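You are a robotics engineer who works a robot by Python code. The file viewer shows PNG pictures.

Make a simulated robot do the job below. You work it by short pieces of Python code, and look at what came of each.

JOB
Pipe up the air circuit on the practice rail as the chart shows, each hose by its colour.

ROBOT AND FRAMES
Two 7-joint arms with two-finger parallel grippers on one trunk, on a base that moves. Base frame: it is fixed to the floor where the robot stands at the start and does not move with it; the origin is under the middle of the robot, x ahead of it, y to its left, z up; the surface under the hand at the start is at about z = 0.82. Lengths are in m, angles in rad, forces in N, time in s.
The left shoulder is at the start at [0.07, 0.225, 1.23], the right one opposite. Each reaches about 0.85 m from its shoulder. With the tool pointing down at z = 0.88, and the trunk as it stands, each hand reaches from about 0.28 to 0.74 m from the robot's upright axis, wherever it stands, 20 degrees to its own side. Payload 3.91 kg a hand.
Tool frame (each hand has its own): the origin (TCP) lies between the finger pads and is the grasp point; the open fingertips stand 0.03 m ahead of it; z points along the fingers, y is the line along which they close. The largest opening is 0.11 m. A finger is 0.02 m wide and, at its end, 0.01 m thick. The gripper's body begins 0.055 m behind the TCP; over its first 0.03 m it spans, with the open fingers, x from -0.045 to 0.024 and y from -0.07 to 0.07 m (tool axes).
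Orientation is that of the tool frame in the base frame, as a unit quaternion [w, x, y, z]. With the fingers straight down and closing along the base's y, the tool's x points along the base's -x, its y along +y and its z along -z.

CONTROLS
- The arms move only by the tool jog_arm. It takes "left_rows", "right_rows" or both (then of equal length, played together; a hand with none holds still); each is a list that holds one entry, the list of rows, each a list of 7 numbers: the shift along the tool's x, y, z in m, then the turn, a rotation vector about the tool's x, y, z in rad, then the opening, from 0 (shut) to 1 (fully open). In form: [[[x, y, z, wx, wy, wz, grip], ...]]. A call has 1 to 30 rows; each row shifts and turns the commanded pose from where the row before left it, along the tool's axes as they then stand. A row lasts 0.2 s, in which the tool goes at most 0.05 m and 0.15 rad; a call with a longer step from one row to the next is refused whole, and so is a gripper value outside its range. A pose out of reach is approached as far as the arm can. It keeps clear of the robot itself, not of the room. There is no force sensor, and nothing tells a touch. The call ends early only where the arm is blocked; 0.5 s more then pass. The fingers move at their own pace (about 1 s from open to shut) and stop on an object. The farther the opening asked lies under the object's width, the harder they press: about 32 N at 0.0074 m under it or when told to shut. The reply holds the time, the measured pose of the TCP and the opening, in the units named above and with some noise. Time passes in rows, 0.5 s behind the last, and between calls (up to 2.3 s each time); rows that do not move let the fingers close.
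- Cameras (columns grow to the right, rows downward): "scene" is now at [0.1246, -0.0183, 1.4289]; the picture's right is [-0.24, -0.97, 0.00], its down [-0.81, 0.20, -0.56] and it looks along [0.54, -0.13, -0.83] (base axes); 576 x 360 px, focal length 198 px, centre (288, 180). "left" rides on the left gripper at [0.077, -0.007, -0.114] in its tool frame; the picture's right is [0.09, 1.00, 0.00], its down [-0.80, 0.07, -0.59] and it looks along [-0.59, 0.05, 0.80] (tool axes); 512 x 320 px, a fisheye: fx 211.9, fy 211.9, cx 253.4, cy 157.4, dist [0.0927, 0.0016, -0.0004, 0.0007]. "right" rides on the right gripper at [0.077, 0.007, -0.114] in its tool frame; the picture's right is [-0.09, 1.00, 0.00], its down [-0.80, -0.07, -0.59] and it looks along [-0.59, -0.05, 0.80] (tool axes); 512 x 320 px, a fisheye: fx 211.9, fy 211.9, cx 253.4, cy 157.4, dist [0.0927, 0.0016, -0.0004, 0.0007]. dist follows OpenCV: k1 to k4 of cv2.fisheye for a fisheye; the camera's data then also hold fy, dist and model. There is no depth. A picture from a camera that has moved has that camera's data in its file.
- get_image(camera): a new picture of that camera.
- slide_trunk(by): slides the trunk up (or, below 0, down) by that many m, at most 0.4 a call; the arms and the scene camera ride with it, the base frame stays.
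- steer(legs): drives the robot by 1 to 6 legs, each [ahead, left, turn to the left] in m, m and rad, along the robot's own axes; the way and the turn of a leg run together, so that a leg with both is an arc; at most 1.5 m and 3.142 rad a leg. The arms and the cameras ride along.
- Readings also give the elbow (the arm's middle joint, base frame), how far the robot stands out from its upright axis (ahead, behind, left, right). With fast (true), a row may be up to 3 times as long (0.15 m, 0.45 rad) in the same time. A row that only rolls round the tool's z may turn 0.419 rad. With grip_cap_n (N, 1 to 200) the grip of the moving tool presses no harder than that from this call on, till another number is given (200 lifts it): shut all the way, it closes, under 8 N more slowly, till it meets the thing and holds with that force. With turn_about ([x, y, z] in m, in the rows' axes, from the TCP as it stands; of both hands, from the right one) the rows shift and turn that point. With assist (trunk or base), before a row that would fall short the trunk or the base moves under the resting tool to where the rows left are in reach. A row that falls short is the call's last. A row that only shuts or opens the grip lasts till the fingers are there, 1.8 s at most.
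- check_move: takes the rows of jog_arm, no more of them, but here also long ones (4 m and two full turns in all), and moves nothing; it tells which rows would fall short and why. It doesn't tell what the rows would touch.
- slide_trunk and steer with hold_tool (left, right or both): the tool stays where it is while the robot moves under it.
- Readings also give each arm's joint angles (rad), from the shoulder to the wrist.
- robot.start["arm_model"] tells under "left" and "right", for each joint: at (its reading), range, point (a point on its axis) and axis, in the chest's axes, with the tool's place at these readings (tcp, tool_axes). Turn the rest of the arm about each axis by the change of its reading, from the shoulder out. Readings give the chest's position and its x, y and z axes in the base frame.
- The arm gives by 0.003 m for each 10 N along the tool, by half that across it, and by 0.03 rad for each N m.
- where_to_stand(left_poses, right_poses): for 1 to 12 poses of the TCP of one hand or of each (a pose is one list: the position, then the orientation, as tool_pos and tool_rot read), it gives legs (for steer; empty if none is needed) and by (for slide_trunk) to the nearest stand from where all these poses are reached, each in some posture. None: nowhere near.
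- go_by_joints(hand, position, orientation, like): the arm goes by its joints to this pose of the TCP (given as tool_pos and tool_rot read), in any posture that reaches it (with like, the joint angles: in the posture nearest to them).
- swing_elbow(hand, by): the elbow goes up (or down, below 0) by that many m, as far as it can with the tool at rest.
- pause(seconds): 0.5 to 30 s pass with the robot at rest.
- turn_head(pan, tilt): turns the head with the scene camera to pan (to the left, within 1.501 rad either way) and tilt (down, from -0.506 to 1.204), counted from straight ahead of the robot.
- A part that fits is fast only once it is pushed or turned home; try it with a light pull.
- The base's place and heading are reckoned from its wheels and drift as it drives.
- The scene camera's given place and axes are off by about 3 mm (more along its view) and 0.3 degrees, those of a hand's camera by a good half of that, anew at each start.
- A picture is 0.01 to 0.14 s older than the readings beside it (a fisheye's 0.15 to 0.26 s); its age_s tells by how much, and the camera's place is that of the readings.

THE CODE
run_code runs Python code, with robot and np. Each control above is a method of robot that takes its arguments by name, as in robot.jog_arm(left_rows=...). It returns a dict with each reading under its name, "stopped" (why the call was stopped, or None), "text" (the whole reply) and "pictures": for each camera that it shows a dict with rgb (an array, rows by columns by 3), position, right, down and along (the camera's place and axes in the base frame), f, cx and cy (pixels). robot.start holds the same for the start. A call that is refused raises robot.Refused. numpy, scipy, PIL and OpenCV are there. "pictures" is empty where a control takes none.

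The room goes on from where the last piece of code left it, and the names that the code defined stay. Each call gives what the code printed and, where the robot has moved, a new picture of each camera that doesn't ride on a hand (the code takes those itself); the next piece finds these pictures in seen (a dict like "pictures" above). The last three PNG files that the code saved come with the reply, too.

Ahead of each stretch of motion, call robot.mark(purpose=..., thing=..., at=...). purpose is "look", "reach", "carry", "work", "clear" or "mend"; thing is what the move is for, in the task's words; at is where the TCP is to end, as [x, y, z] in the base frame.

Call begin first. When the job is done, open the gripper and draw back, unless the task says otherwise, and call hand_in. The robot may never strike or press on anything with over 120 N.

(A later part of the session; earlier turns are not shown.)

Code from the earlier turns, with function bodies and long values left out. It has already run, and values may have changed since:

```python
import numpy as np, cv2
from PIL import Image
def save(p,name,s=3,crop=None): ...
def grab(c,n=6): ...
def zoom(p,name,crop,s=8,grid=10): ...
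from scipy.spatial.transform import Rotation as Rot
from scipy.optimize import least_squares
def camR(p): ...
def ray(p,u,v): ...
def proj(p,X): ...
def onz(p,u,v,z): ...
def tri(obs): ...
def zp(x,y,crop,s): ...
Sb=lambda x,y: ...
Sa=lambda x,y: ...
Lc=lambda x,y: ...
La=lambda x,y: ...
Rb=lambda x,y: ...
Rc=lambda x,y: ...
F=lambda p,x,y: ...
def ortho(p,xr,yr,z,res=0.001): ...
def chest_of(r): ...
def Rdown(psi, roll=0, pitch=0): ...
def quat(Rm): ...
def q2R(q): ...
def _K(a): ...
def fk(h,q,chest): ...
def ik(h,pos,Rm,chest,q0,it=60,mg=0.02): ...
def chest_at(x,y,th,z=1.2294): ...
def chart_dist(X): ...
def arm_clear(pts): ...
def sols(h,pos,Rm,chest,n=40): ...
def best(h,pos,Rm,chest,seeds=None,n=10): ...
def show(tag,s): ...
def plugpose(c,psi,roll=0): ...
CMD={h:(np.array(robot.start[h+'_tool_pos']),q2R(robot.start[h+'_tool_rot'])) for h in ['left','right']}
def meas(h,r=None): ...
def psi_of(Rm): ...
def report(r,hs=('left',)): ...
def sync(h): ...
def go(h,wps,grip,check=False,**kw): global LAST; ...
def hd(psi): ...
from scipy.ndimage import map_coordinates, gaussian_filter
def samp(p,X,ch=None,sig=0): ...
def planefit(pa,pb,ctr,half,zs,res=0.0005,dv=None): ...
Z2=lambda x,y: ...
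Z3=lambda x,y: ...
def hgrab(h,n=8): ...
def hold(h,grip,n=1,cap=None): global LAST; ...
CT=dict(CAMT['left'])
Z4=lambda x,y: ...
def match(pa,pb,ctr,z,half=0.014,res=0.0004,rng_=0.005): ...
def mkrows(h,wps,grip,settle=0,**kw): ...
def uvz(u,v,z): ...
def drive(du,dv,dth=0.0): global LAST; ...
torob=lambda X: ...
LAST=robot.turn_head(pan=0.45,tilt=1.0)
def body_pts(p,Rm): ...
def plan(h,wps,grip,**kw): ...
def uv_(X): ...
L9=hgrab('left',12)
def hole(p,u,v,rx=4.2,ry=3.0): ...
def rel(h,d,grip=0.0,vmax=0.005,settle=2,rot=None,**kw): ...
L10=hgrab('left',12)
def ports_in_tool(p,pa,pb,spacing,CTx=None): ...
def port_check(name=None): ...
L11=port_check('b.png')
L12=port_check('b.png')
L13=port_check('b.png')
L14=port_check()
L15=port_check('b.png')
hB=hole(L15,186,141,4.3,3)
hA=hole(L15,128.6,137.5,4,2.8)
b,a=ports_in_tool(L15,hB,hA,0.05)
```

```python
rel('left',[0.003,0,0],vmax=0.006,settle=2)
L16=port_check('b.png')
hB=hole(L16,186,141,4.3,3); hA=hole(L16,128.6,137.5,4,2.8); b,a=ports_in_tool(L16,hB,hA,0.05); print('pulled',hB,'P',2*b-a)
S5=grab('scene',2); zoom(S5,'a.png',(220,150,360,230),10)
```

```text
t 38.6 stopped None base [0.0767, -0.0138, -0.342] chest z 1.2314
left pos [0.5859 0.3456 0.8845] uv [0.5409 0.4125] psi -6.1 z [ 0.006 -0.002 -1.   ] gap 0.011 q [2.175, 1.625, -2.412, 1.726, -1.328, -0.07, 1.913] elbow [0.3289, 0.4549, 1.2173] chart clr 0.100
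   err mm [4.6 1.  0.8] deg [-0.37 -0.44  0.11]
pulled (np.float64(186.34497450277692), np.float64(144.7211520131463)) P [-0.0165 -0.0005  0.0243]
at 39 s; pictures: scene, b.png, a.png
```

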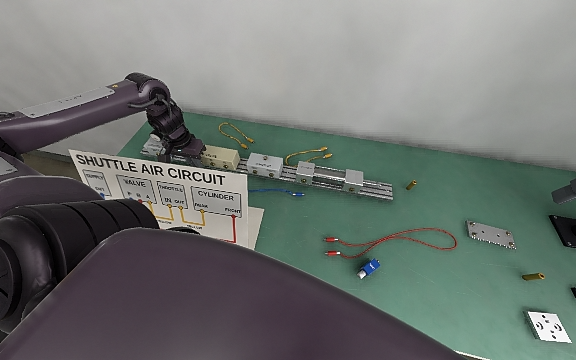

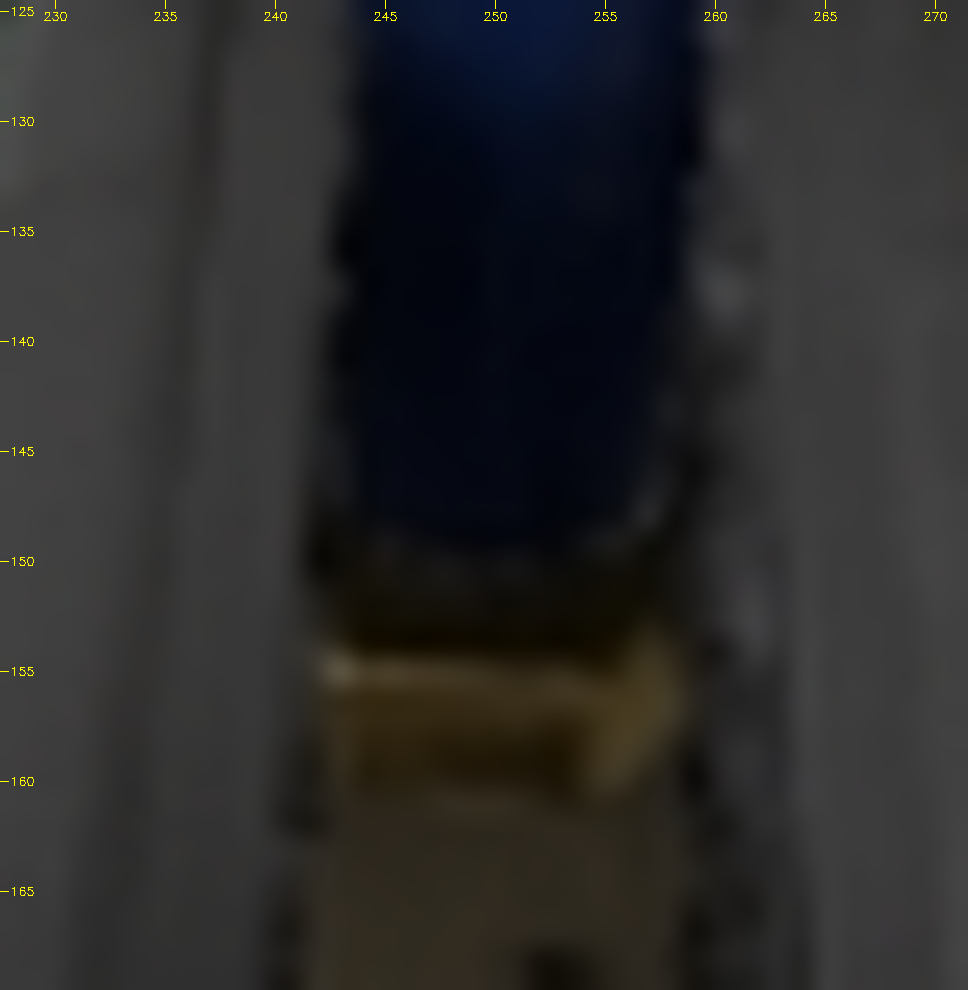

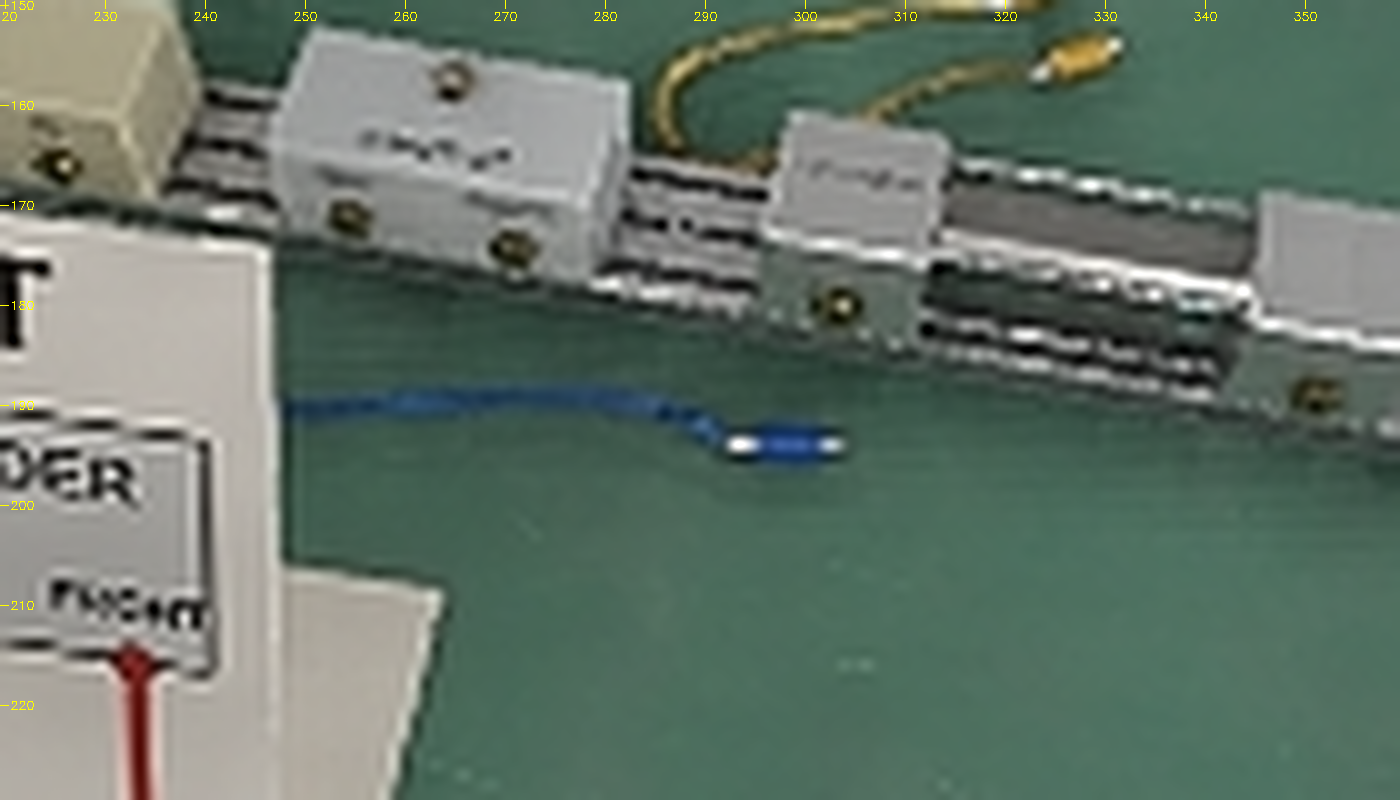

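```python
ch=chest_of(LAST)
Q={'L9':[2.211,1.679,-2.417,1.761,-1.379,-0.105,1.909],'L10':[2.203,1.641,-2.428,1.733,-1.354,-0.079,1.911],'L11':[2.192,1.616,-2.436,1.721,-1.339,-0.061,1.916],'L12':[2.182,1.583,-2.443,1.7,-1.325,-0.037,1.923],'L13':[2.162,1.539,-2.452,1.67,-1.302,-0.003,1.929],'L14':[2.155,1.525,-2.454,1.66,-1.299,0.01,1.929],'L15':[2.173,1.611,-2.417,1.717,-1.321,-0.063,1.916],'L16':[2.175,1.625,-2.412,1.726,-1.328,-0.07,1.913]}
D={'L9':[0,0,0],'L10':[-.0075,.0018,-.0002],'L11':[-.0125,.0007,.0007],'L12':[-.0185,.0007,.0007],'L13':[-.0275,.0007,.0007],'L14':[-.0315,.0007,.0007],'L15':[-.014,.0007,.0007],'L16':[-.011,.0007,.0007]}
pts,T0,axs=fk('left',Q['L9'],ch); p0=pts[7]
for k in Q:
    pts,T,axs=fk('left',Q[k],ch); pc=p0+T0@np.array(D[k])
    qc,ok=ik('left',pc,T0,ch,Q[k],30,0.0)
    tip=pts[7]+0.024*T[:,2]; lev=np.cross(axs,tip-pts[:7])@T0[:,0]
    print(k,'FK err tool mm',(T0.T@(pts[7]-pc)*1000).round(1),'rot',np.degrees(Rot.from_matrix(T0.T@T).as_rotvec()).round(2),'dq',(np.array(Q[k])-qc).round(3))
print('levers',lev.round(3)); print('pitch share',(axs@T0[:,1]).round(2))
print(LAST['text'])
for nm,p in [('L9',L9),('L10',L10),('L11',L11),('L12',L12),('L13',L13),('L14',L14),('L15',L15),('L16',L16)]: print(nm,uv_(p['position']),uv_(p['along']))
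```

```text
L9 FK err tool mm [0. 0. 0.] rot [-0.  0.  0.] dq [0. 0. 0. 0. 0. 0. 0.]
L10 FK err tool mm [-1.1 -1.  -0. ] rot [ 0.06 -0.06 -0.02] dq [-0.001 -0.005 -0.002 -0.001  0.004  0.003  0.004]
L11 FK err tool mm [ 1.2 -1.1  0.6] rot [0.1  0.33 0.14] dq [-0.002 -0.003 -0.002  0.001 -0.001  0.005  0.001]
L12 FK err tool mm [ 1.9 -1.1  0.4] rot [0.08 0.7  0.07] dq [-0.003 -0.008 -0.003 -0.001 -0.005  0.01   0.004]
L13 FK err tool mm [ 4.7 -1.1  1.9] rot [0.13 1.3  0.08] dq [-0.006 -0.009 -0.006 -0.002 -0.008  0.015  0.004]
L14 FK err tool mm [ 7.7 -1.   2.3] rot [0.17 1.74 0.18] dq [-0.006 -0.005 -0.005  0.001 -0.016  0.015  0.002]
L15 FK err tool mm [-3.3 -1.  -0.3] rot [ 0.09 -0.73  0.06] dq [ 0.001 -0.     0.     0.001  0.012 -0.003 -0.   ]
L16 FK err tool mm [-3.5 -1.4 -0.3] rot [ 0.22 -0.76  0.08] dq [ 0.001 -0.    -0.     0.001  0.013 -0.001 -0.001]
levers [-0.359  0.219 -0.355  0.087 -0.272  0.072 -0.   ]
pitch share [-0.97  0.14 -0.98  0.01 -0.94  0.34  0.  ]
time_s: 38.6
left_tool_pos: [0.5859, 0.3456, 0.8845]
left_tool_rot: [0.003, 0.053, 0.999, -0.001]
left_finger_gap: 0.011
left_joint angles: [2.175, 1.625, -2.412, 1.726, -1.328, -0.07, 1.913]
left_elbow: [0.3289, 0.4549, 1.2173]
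right_tool_pos: [0.3665, -0.4749, 1.1833]
right_tool_rot: [-0.002, 0.171, 0.985, 0.0]
right_finger_gap: 0.1101
right_joint angles: [-0.195, 2.424, 0.389, 1.859, -1.351, 0.815, 2.215]
right_elbow: [0.0598, -0.4481, 1.4547]
left joints allow a turn about the tool's z of: [4.887, -1.047]
trunk travel left (down, up): [-0.726, 0.214]
robot x, y, heading: [0.0767, -0.0138, -0.342]
stands out: [0.482, 0.265, 0.582, 0.494]
chest position: [0.0812, -0.012, 1.2314]
chest axes: [[0.9414, -0.3374, -0.0047], [0.3374, 0.9414, -0.0015], [0.005, -0.0001, 1.0]]
head pan, tilt: [0.449, 0.998]
L9 [0.4483 0.4056 1.0001] [ 0.5892  0.0616 -0.8057]
L10 [0.4558 0.4071 0.9986] [ 0.5876  0.0611 -0.8069]
L11 [0.4598 0.4057 0.9988] [ 0.5851  0.0579 -0.8089]
L12 [0.4629 0.4059 0.9992] [ 0.5785  0.0603 -0.8135]
L13 [0.4698 0.4065 0.9992] [ 0.5743  0.0604 -0.8164]
L14 [0.4712 0.4066 1.0003] [ 0.5691  0.0592 -0.8201]
L15 [0.466  0.4065 0.997 ] [ 0.5987  0.0584 -0.7988]
L16 [0.4623 0.4058 0.9972] [ 0.5963  0.0577 -0.8007]
at 39 s; pictures: none, as the robot has not moved
```

```python
def relp(h,d,pitch=0.0,grip=0.0,vmax=0.005,settle=2,about=(0,0,0.024)):
    p,Rm=CMD[h]; R2=Rm@Rot.from_rotvec([0,np.radians(pitch),0]).as_matrix(); a=np.array(about)
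    return go(h,[(p+Rm@(np.array(d)+a)-R2@a,R2)],grip,vmax=vmax,settle=settle,ease=False)
def chk(tag):
    p=port_check(); hB=hole(p,186,141,4.3,3); hA=hole(p,128.6,137.5,4,2.8); b,a=ports_in_tool(p,hB,hA,0.05); print(tag,np.round(hB,2),np.round(hA,2),'P',2*b-a); return p
relp('left',[-0.024,0,0],pitch=-1.2,vmax=0.005)
L17=chk('press1')
def strip(ps,name,crop=(232,98,270,168),s=12):
    ims=[cv2.resize(np.clip(255*(p['rgb'][crop[1]:crop[3],crop[0]:crop[2]]/255.)**0.6,0,255).astype(np.uint8),None,fx=s,fy=s,interpolation=cv2.INTER_LANCZOS4) for p in ps]
    Image.fromarray(np.concatenate(ims,1)).save(name)
strip([L9,L14,L17],'a.png')
```

```text
t 40.1 stopped None base [0.0764, -0.0138, -0.342] chest z 1.2315
left pos [0.5911 0.3437 0.8834] uv [0.5462 0.4113] psi -6.1 z [-0.01   0.005 -1.   ] gap 0.011 q [2.138, 1.545, -2.428, 1.674, -1.293, -0.012, 1.929] elbow [0.3421, 0.4491, 1.2322] chart clr 0.109
   err mm [-13.6   1.6  -0.2] deg [0.15 1.65 0.12]
press1 [185.97 140.88] [128.36 137.17] P [-0.012  -0.0001  0.0234]
at 40 s; pictures: scene, a.png
```

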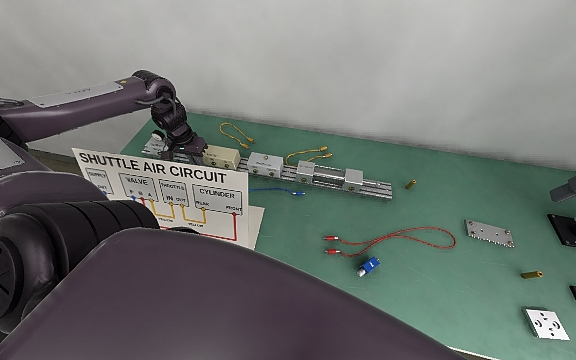

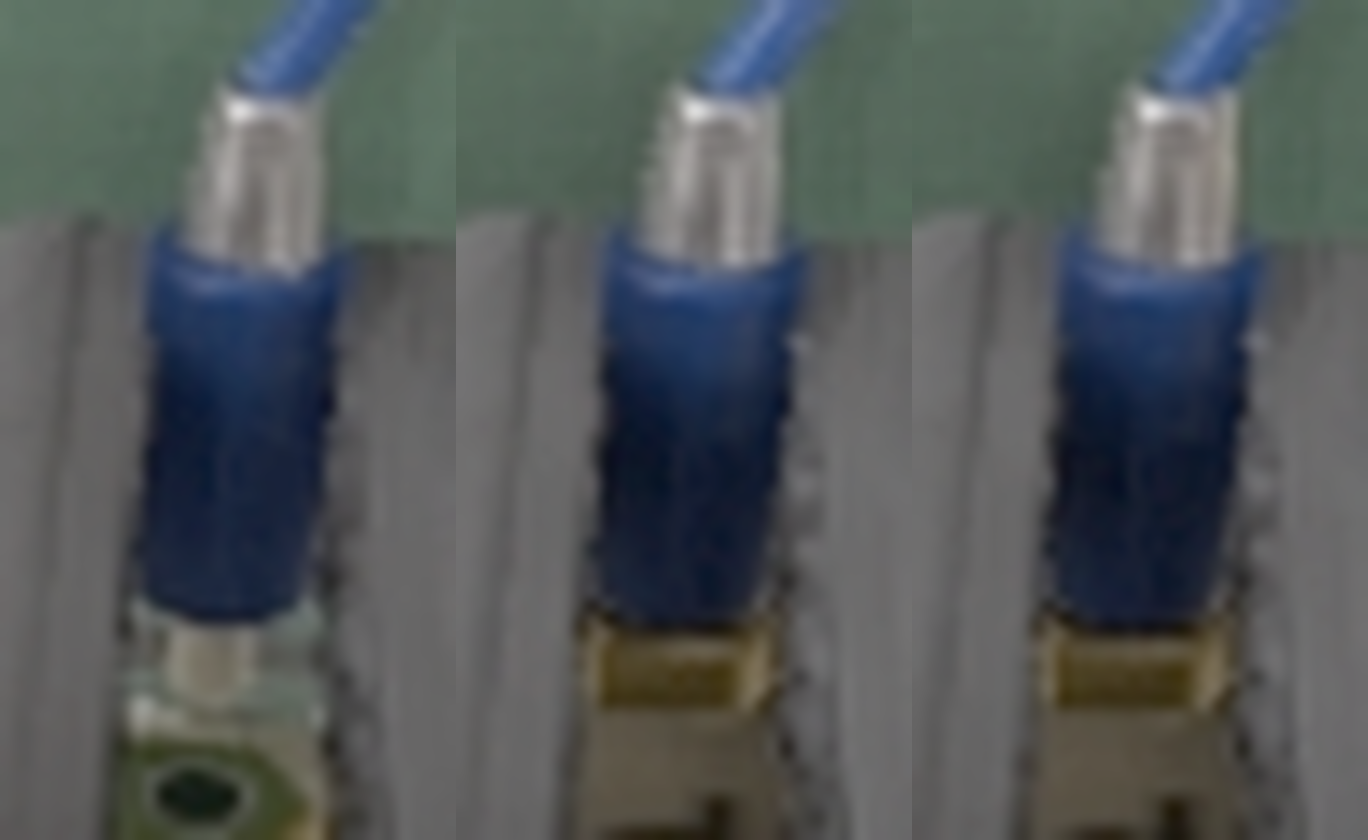

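```python
relp('left',[-0.0045,0,0],pitch=-0.4,vmax=0.005)
L18=chk('press2'); strip([L14,L17,L18],'a.png')
print(LAST['chest axes'],LAST['right_tool_pos'])
```

```text
t 40.8 stopped None base [0.0765, -0.0138, -0.342] chest z 1.2304
left pos [0.5915 0.3444 0.8839] uv [0.5466 0.412 ] psi -6.2 z [-0.018  0.005 -1.   ] gap 0.011 q [2.129, 1.529, -2.429, 1.662, -1.288, 0.0, 1.927] elbow [0.3463, 0.4462, 1.2332] chart clr 0.110
   err mm [-17.5   2.8   0.2] deg [0.22 2.51 0.01]
press2 [185.93 140.36] [128.17 137.  ] P [-0.0109  0.      0.0229]
[[0.9416, -0.3368, 0.0023], [0.3368, 0.9416, 0.0014], [-0.0026, -0.0006, 1.0]] [0.3611, -0.4767, 1.1839]
at 41 s; pictures: scene, a.png
```

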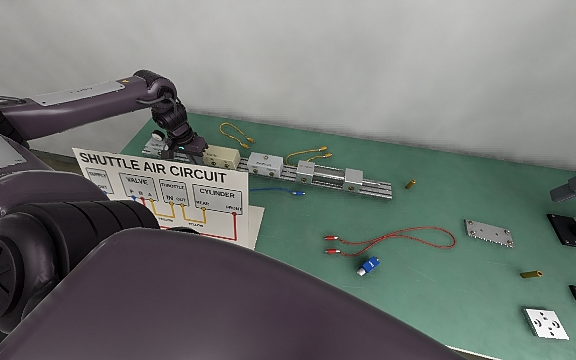

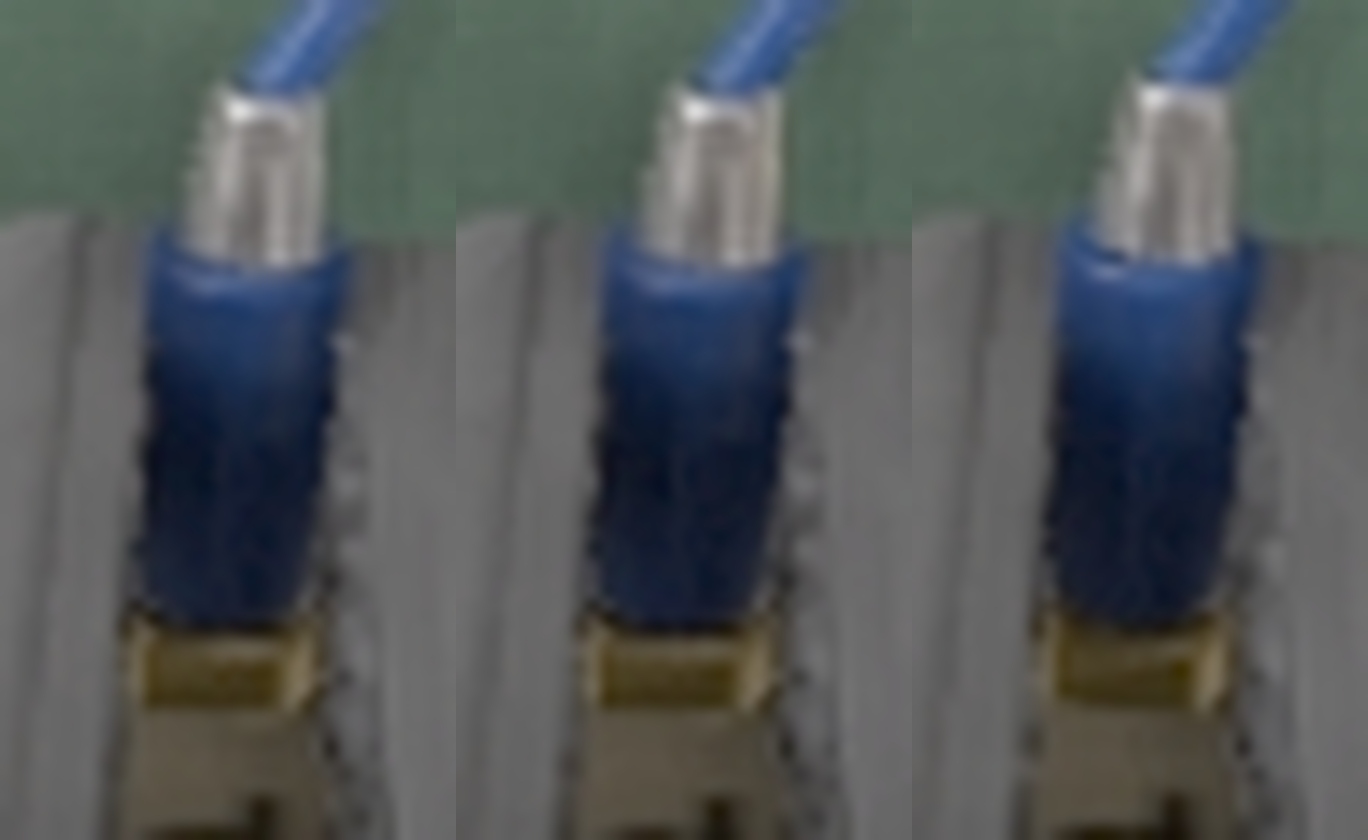

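```python
relp('left',[0.0255,0,0],pitch=1.6,vmax=0.007)
L19=chk('pull'); strip([L15,L18,L19],'a.png')
print(LAST['chest axes'],LAST['right_tool_pos'])
```

```text
t 42.2 stopped None base [0.077, -0.0139, -0.344] chest z 1.2306
left pos [0.5902 0.3427 0.8831] uv [0.5455 0.4102] psi -6.2 z [ 0.01   0.003 -1.   ] gap 0.011 q [2.142, 1.611, -2.388, 1.721, -1.318, -0.066, 1.916] elbow [0.3289, 0.4553, 1.22] chart clr 0.102
   err mm [ 5.9 -1.6  0. ] deg [-0.04 -0.69 -0.  ]
pull [185.89 140.92] [128.12 137.38] P [-0.0115 -0.      0.0228]
[[0.9411, -0.338, -0.0048], [0.338, 0.9411, -0.0015], [0.005, -0.0002, 1.0]] [0.366, -0.4752, 1.1835]
at 42 s; pictures: scene, a.png
```

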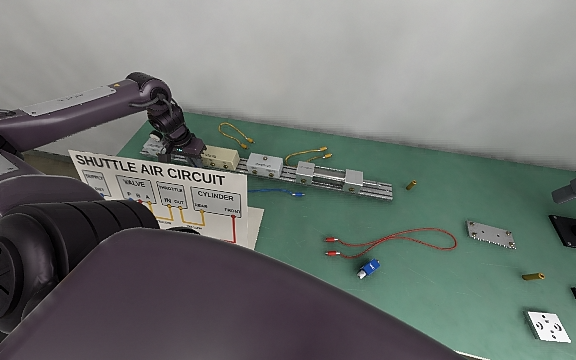

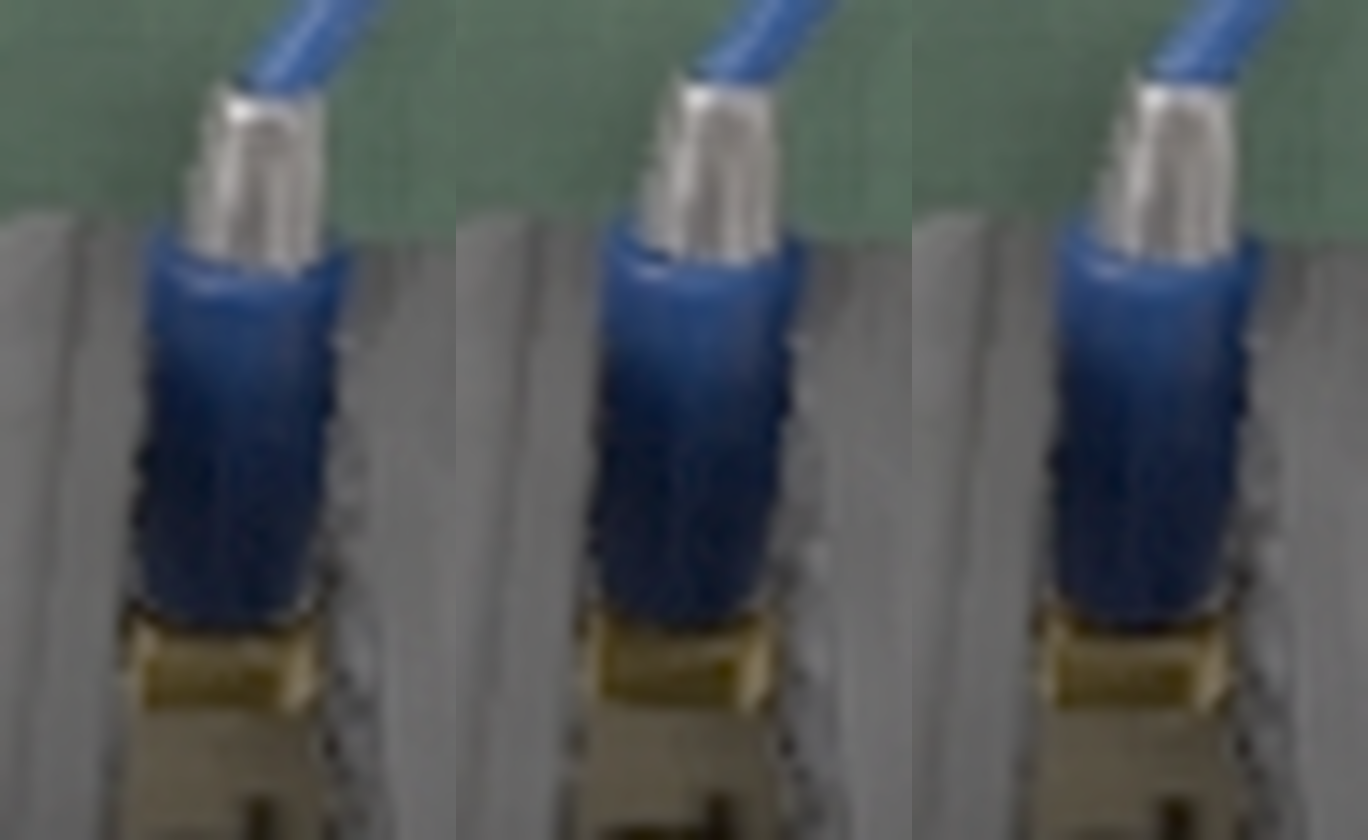

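```python
relp('left',[0.003,0,0],vmax=0.007)
L20=chk('pull2'); strip([L16,L19,L20],'a.png')
print(LAST['chest axes'],LAST['right_tool_pos'])
```

```text
t 43.3 stopped None base [0.0765, -0.0137, -0.342] chest z 1.2313
left pos [0.581  0.3464 0.8834] uv [0.5359 0.4128] psi -6.2 z [-0.002  0.004 -1.   ] gap 0.011 q [2.142, 1.627, -2.381, 1.731, -1.339, -0.072, 1.916] elbow [0.3262, 0.4582, 1.2159] chart clr 0.100
   err mm [-0.3  1.8  0.3] deg [ 0. -0. -0.]
pull2 [188.77 139.77] [135.46 135.69] P [-0.0207 -0.0022  0.0376]
[[0.9415, -0.337, -0.0033], [0.337, 0.9415, -0.001], [0.0035, -0.0002, 1.0]] [0.3658, -0.4748, 1.1832]
at 43 s; pictures: scene, a.png
```

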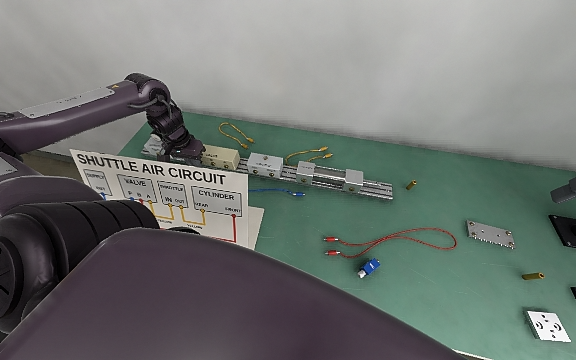

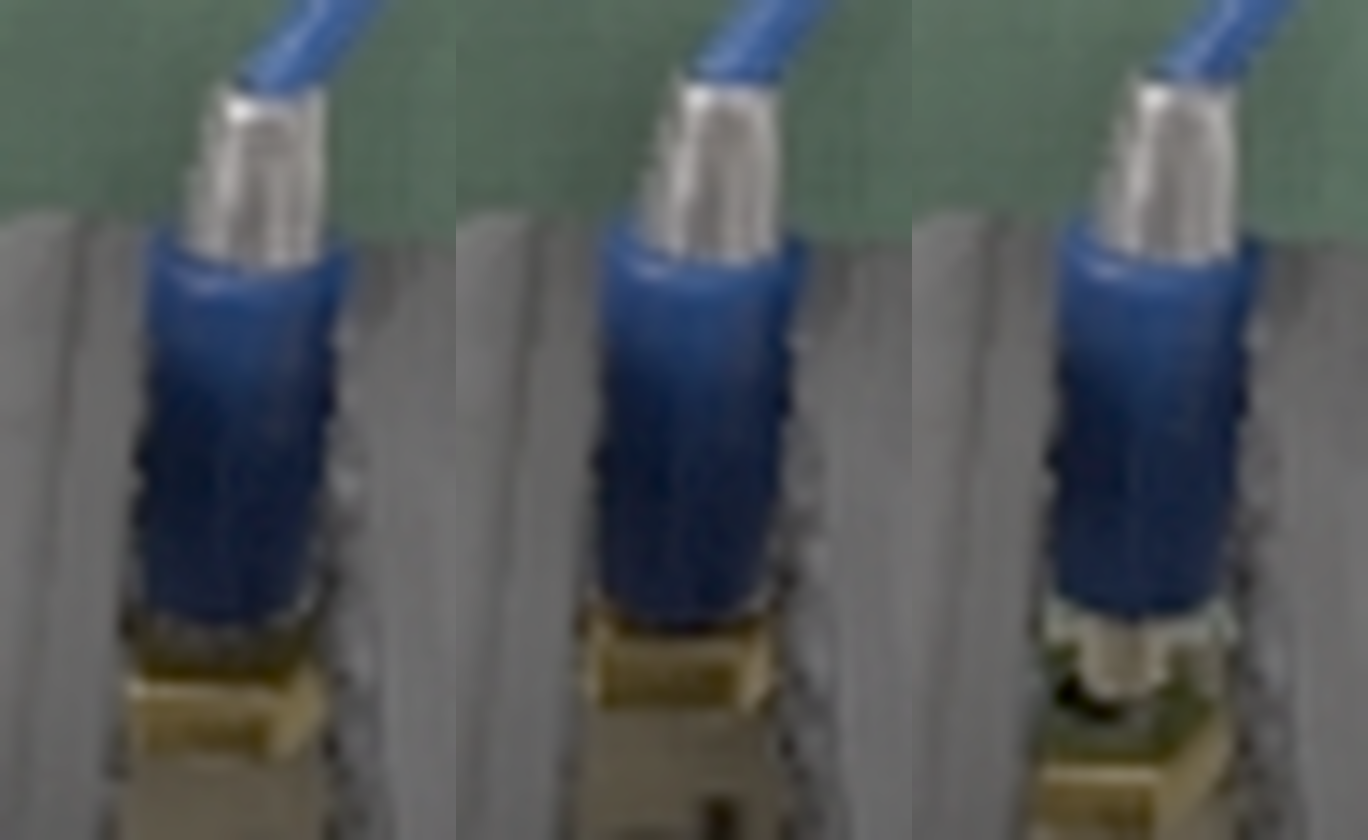

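```python
def find_ports(p,guess_tool,others,CTx=None):
    """guess_tool: port place in tool frame; others: y offsets of free ports of the same row"""
    CTx=CTx or CT; obs=[]
    for dy in others:
        u,v=proj(CTx,np.array(guess_tool)+[0,dy,0]); g=gaussian_filter(p['rgb'].astype(np.float32).mean(2),1.0)
        i0,j0=int(round(v)),int(round(u)); w=g[i0-4:i0+5,j0-4:j0+5]; i,j=np.unravel_index(w.argmin(),w.shape)
        s=1/(1+(dy/0.2)**2); obs.append(hole(p,j0-4+j,i0-4+i,4.4*s,3.0*s**.5))
    f=lambda x:np.concatenate([proj(CTx,x[:3]+dy*np.array([x[3],1,x[4]]))-o for dy,o in zip(others,obs)]+[[x[3]*30,x[4]*60]])
    r=least_squares(f,np.r_[guess_tool,0,0]); return r.x,np.round(obs,2).tolist(),r.fun.round(2)
print(find_ports(L20,[-0.022,-0.001,0.023],[-0.05,-0.1]))
print(find_ports(L19,[-0.012,0,0.023],[-0.05,-0.1]))
print(find_ports(L14,[-0.012,0,0.023],[-0.05,-0.1]))
zoom(L20,'b.png',(228,135,272,180),22,5)
```

```text
(array([-0.0219, -0.0012,  0.0234, -0.0005, -0.0001]), [[185.92, 151.28], [130.13, 147.37]], array([ 0.  , -0.01, -0.  ,  0.01, -0.02, -0.01]))
(array([-0.0115, -0.    ,  0.0228, -0.0004, -0.0001]), [[185.89, 140.92], [128.13, 137.38]], array([ 0.  , -0.01, -0.  ,  0.01, -0.01, -0.  ]))
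(array([-0.0121, -0.0002,  0.024 , -0.0014, -0.0002]), [[186.1, 140.65], [128.73, 137.05]], array([ 0.  , -0.02, -0.  ,  0.02, -0.04, -0.01]))
at 43 s; pictures: b.png
```

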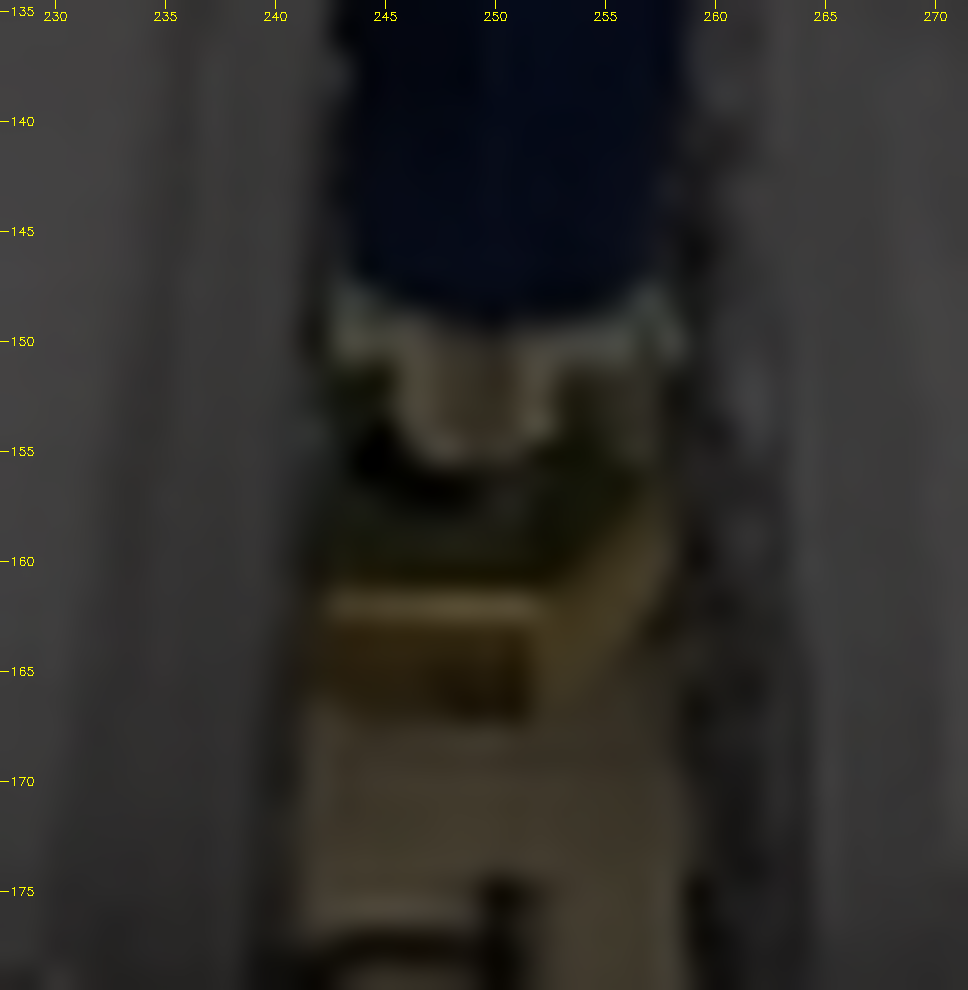

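```python
robot.mark(purpose='mend',thing='blue hose into valve P',at=[float(x) for x in uvz(0.546,0.411,0.8835)])
p,Rm=CMD['left']
go('left',[(p+Rm@np.array([-0.0007,-0.001,0.0003]),Rm),(p+Rm@np.array([-0.008,-0.001,0.0003]),Rm)],0.0,vmax=0.003,ease=False,settle=1)
La_=port_check(); x,_,_=find_ports(La_,[-0.017,0,0.0235],[-0.05,-0.1]); print(x)
if x[0]>-0.0195:
    relp('left',[-0.0155,0,0],pitch=-1.2,vmax=0.005,settle=1)
    Lb_=port_check(); print(find_ports(Lb_,[-0.012,0,0.0235],[-0.05,-0.1])[0]); strip([L18,La_,Lb_],'a.png')
else: strip([L20,La_],'a.png')
```

```text
t 44.1 stopped None base [0.0766, -0.0138, -0.342] chest z 1.2317
left pos [0.585  0.344  0.8842] uv [0.5402 0.4108] psi -6.2 z [-0.012  0.003 -1.   ] gap 0.011 q [2.126, 1.585, -2.391, 1.703, -1.321, -0.04, 1.923] elbow [0.3343, 0.4523, 1.2247] chart clr 0.105
   err mm [-4.2  1.2  1.5] deg [-0.08  0.58  0.  ]
[-0.018  -0.      0.0228 -0.002  -0.0004]
t 45.2 stopped None base [0.0763, -0.0138, -0.342] chest z 1.2304
left pos [0.5915 0.3436 0.8839] uv [0.5467 0.4112] psi -6.2 z [-0.016  0.005 -1.   ] gap 0.011 q [2.103, 1.536, -2.396, 1.667, -1.293, -0.007, 1.929] elbow [0.3435, 0.4474, 1.2317] chart clr 0.109
   err mm [-12.6   2.5   1.2] deg [ 0.17  1.99 -0.  ]
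[-0.0109  0.0001  0.0228  0.0013  0.0002]
at 45 s; pictures: scene, a.png
```

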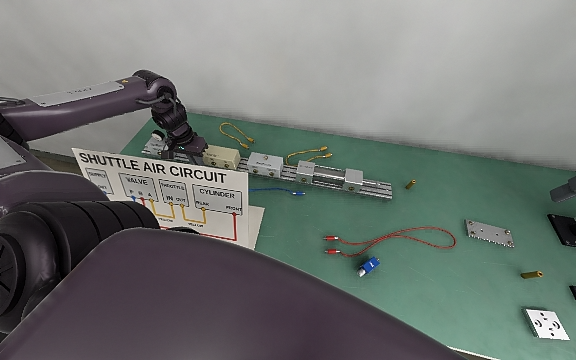

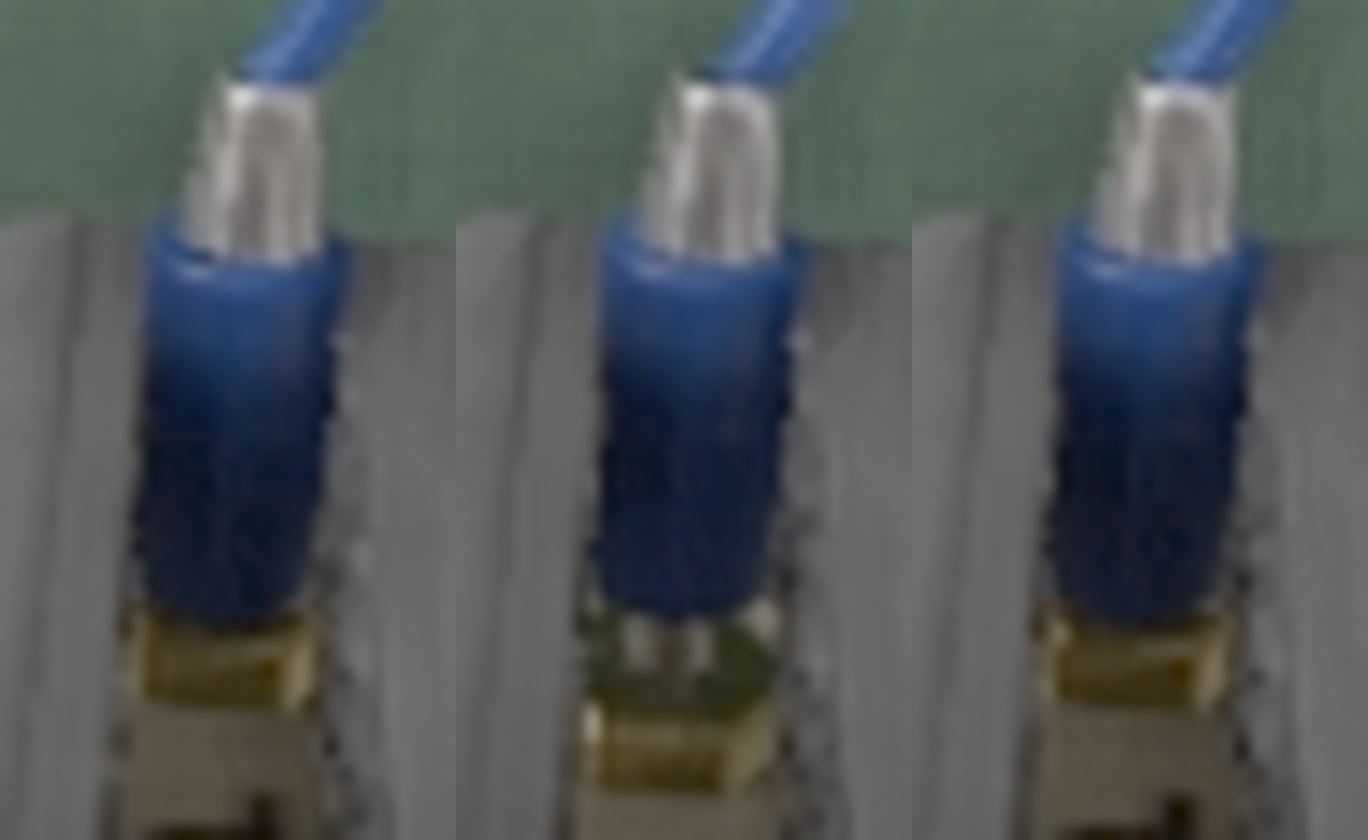

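```python
robot.mark(purpose='work',thing='blue hose in valve P',at=[float(x) for x in uvz(0.545,0.411,0.8835)])
relp('left',[0.0155,0,0],pitch=1.2,vmax=0.008,settle=1)
Lc_=port_check(); x=find_ports(Lc_,[-0.012,0,0.0235],[-0.05,-0.1])[0]; print(x); strip([Lb_,Lc_],'a.png')
S5=grab('scene',3)
pts=[onz(S5,*zp(x_,y_,(220,150),10),0.826) for x_,y_ in [(785,445),(843,445),(728,443)]]
print([uv_(p) for p in pts],np.degrees(np.arctan2(*(pts[1]-pts[2])[[1,0]])))
zoom(S5,'b.png',(220,150,360,230),10)
```

```text
t 46.1 stopped None base [0.079, -0.0125, -0.346] chest z 1.2315
left pos [0.5911 0.3436 0.8837] uv [0.5463 0.4112] psi -6.1 z [-0.002  0.008 -1.   ] gap 0.011 q [2.11, 1.58, -2.374, 1.702, -1.311, -0.045, 1.929] elbow [0.3365, 0.4532, 1.2232] chart clr 0.106
   err mm [1.9 0.8 1.3] deg [ 0.23 -0.01  0.11]
[-0.011   0.0001  0.0227  0.0005  0.0001]
[array([0.5237, 0.0384, 0.826 ]), array([0.5281, 0.0189, 0.826 ]), array([0.5201, 0.0578, 0.826 ])] -85.17235653966115
at 46 s; pictures: scene, a.png, b.png
```

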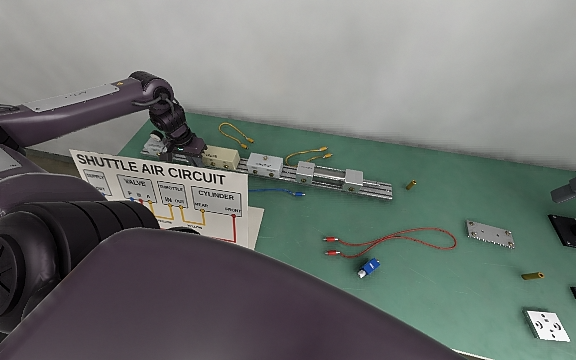

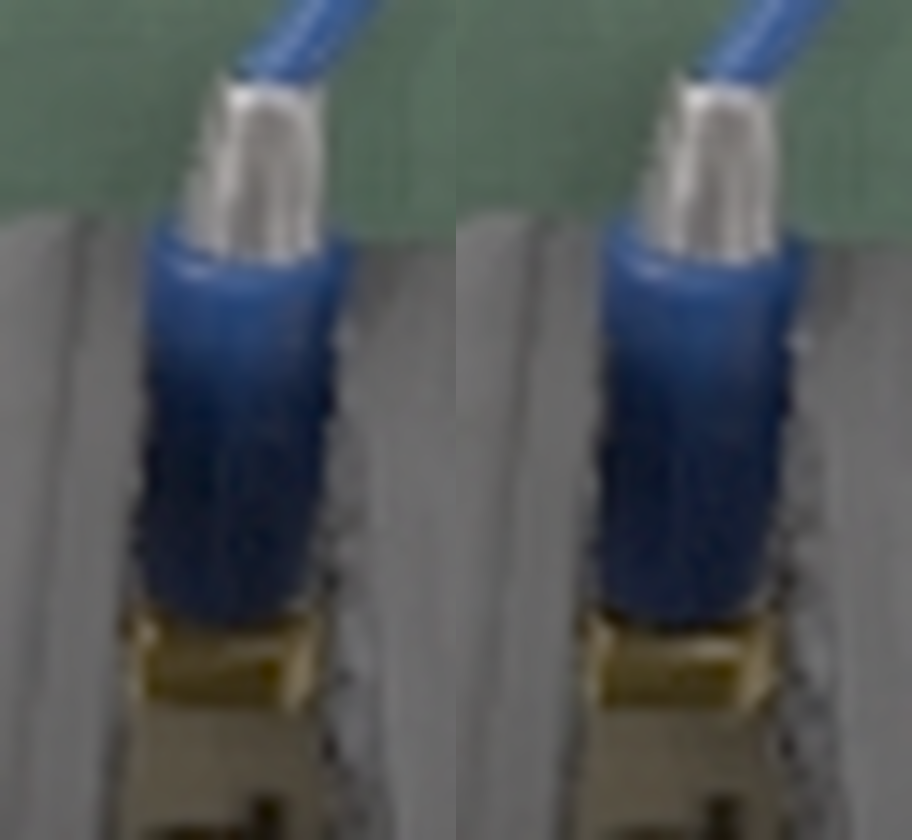

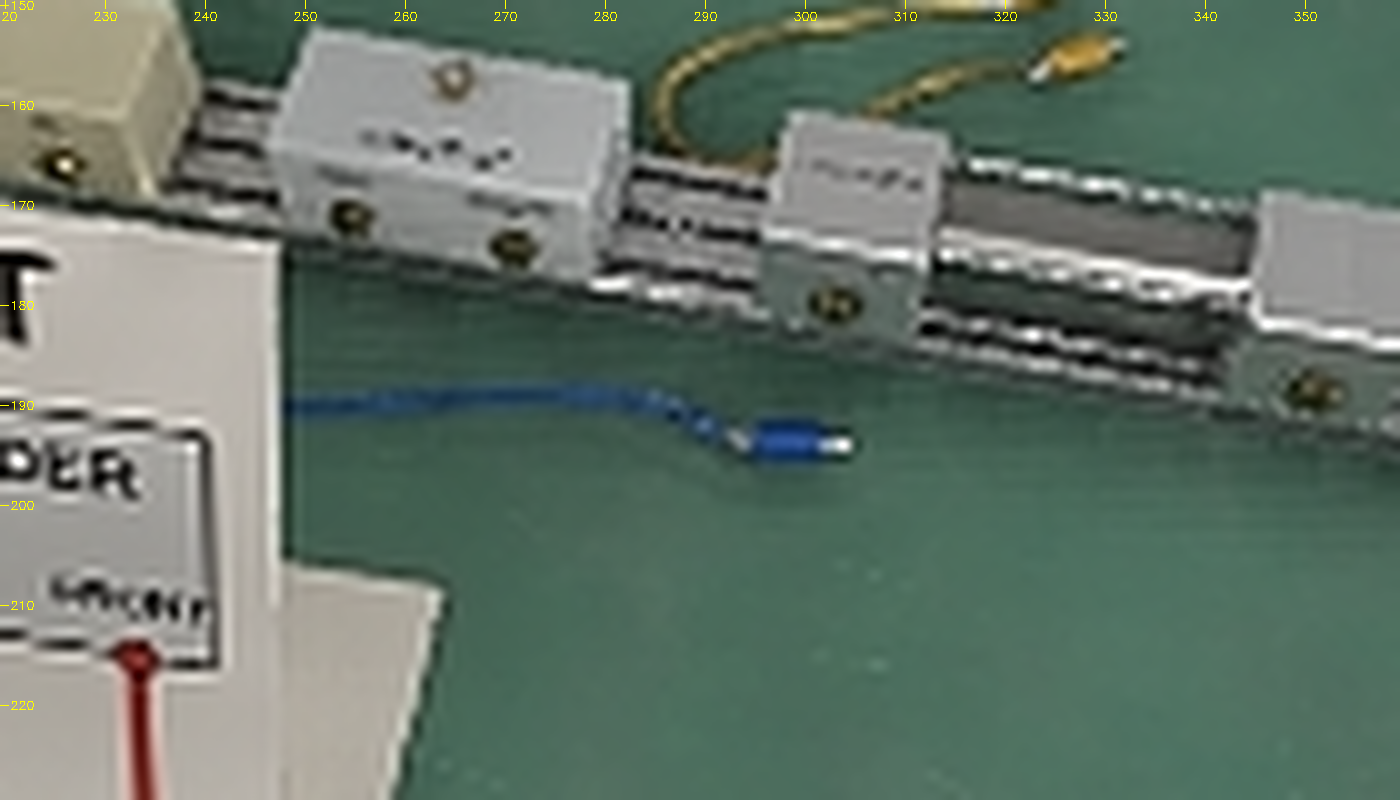

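```python
robot.mark(purpose='clear',thing='blue hose in valve P',at=[float(x) for x in uvz(0.545,0.40,0.93)])
hold('left',0.028)
sync('left'); tp,tR=CMD['left']
wp=[(tp+[0,0,0.03],tR),(uvz(0.545,0.36,0.935),Rdown(-15)),(uvz(0.53,0.12,0.935),Rdown(-72)),(uvz(0.519,0.04,0.895),Rdown(-85))]
plan('left',wp,0.028,settle=2)
```

```text
t 46.8 stopped None base [0.0785, -0.0126, -0.344] chest z 1.2315
left pos [0.5895 0.3425 0.8813] uv [0.5448 0.4099] psi -6.1 z [-0.006  0.006 -1.   ] gap 0.0279 q [2.108, 1.583, -2.375, 1.705, -1.309, -0.047, 1.929] elbow [0.3355, 0.4519, 1.2249] chart clr 0.105
16 rows: every row is in reach
  min arm-axis clr 0.115, hand clr 0.032 end q [ 1.86  0.57 -2.17  1.94 -1.07  0.07  1.75] elbow [0.51 0.23 1.29]
at 47 s; pictures: scene
```

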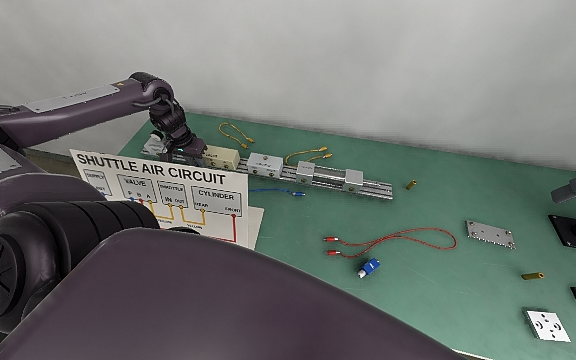

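```python
L21=hgrab('left',6)
robot.mark(purpose='reach',thing='free end of the blue hose',at=[float(x) for x in uvz(0.519,0.04,0.851)])
wp[1]=(uvz(0.543,0.36,0.937),Rdown(-14))
go('left',wp,0.028,settle=2)
L22=hgrab('left',10); save(L22,'a.png',3); zoom(L22,'b.png',(215,70,295,150),13); zoom(L21,'c.png',(215,95,295,175),13)
```

```text
t 50.9 stopped None base [0.0786, -0.0125, -0.344] chest z 1.2333
left pos [ 0.5198 -0.0198  0.897 ] uv [0.5185 0.0419] psi -84.9 z [ 0.007 -0.001 -1.   ] gap 0.0279 q [1.848, 0.6, -2.149, 1.969, -1.098, 0.042, 1.749] elbow [0.5091, 0.2376, 1.2902] chart clr 0.141
   err mm [-0.3  1.9  2. ] deg [-0.06 -0.41  0.11]
at 51 s; pictures: scene, a.png, b.png, c.png
```

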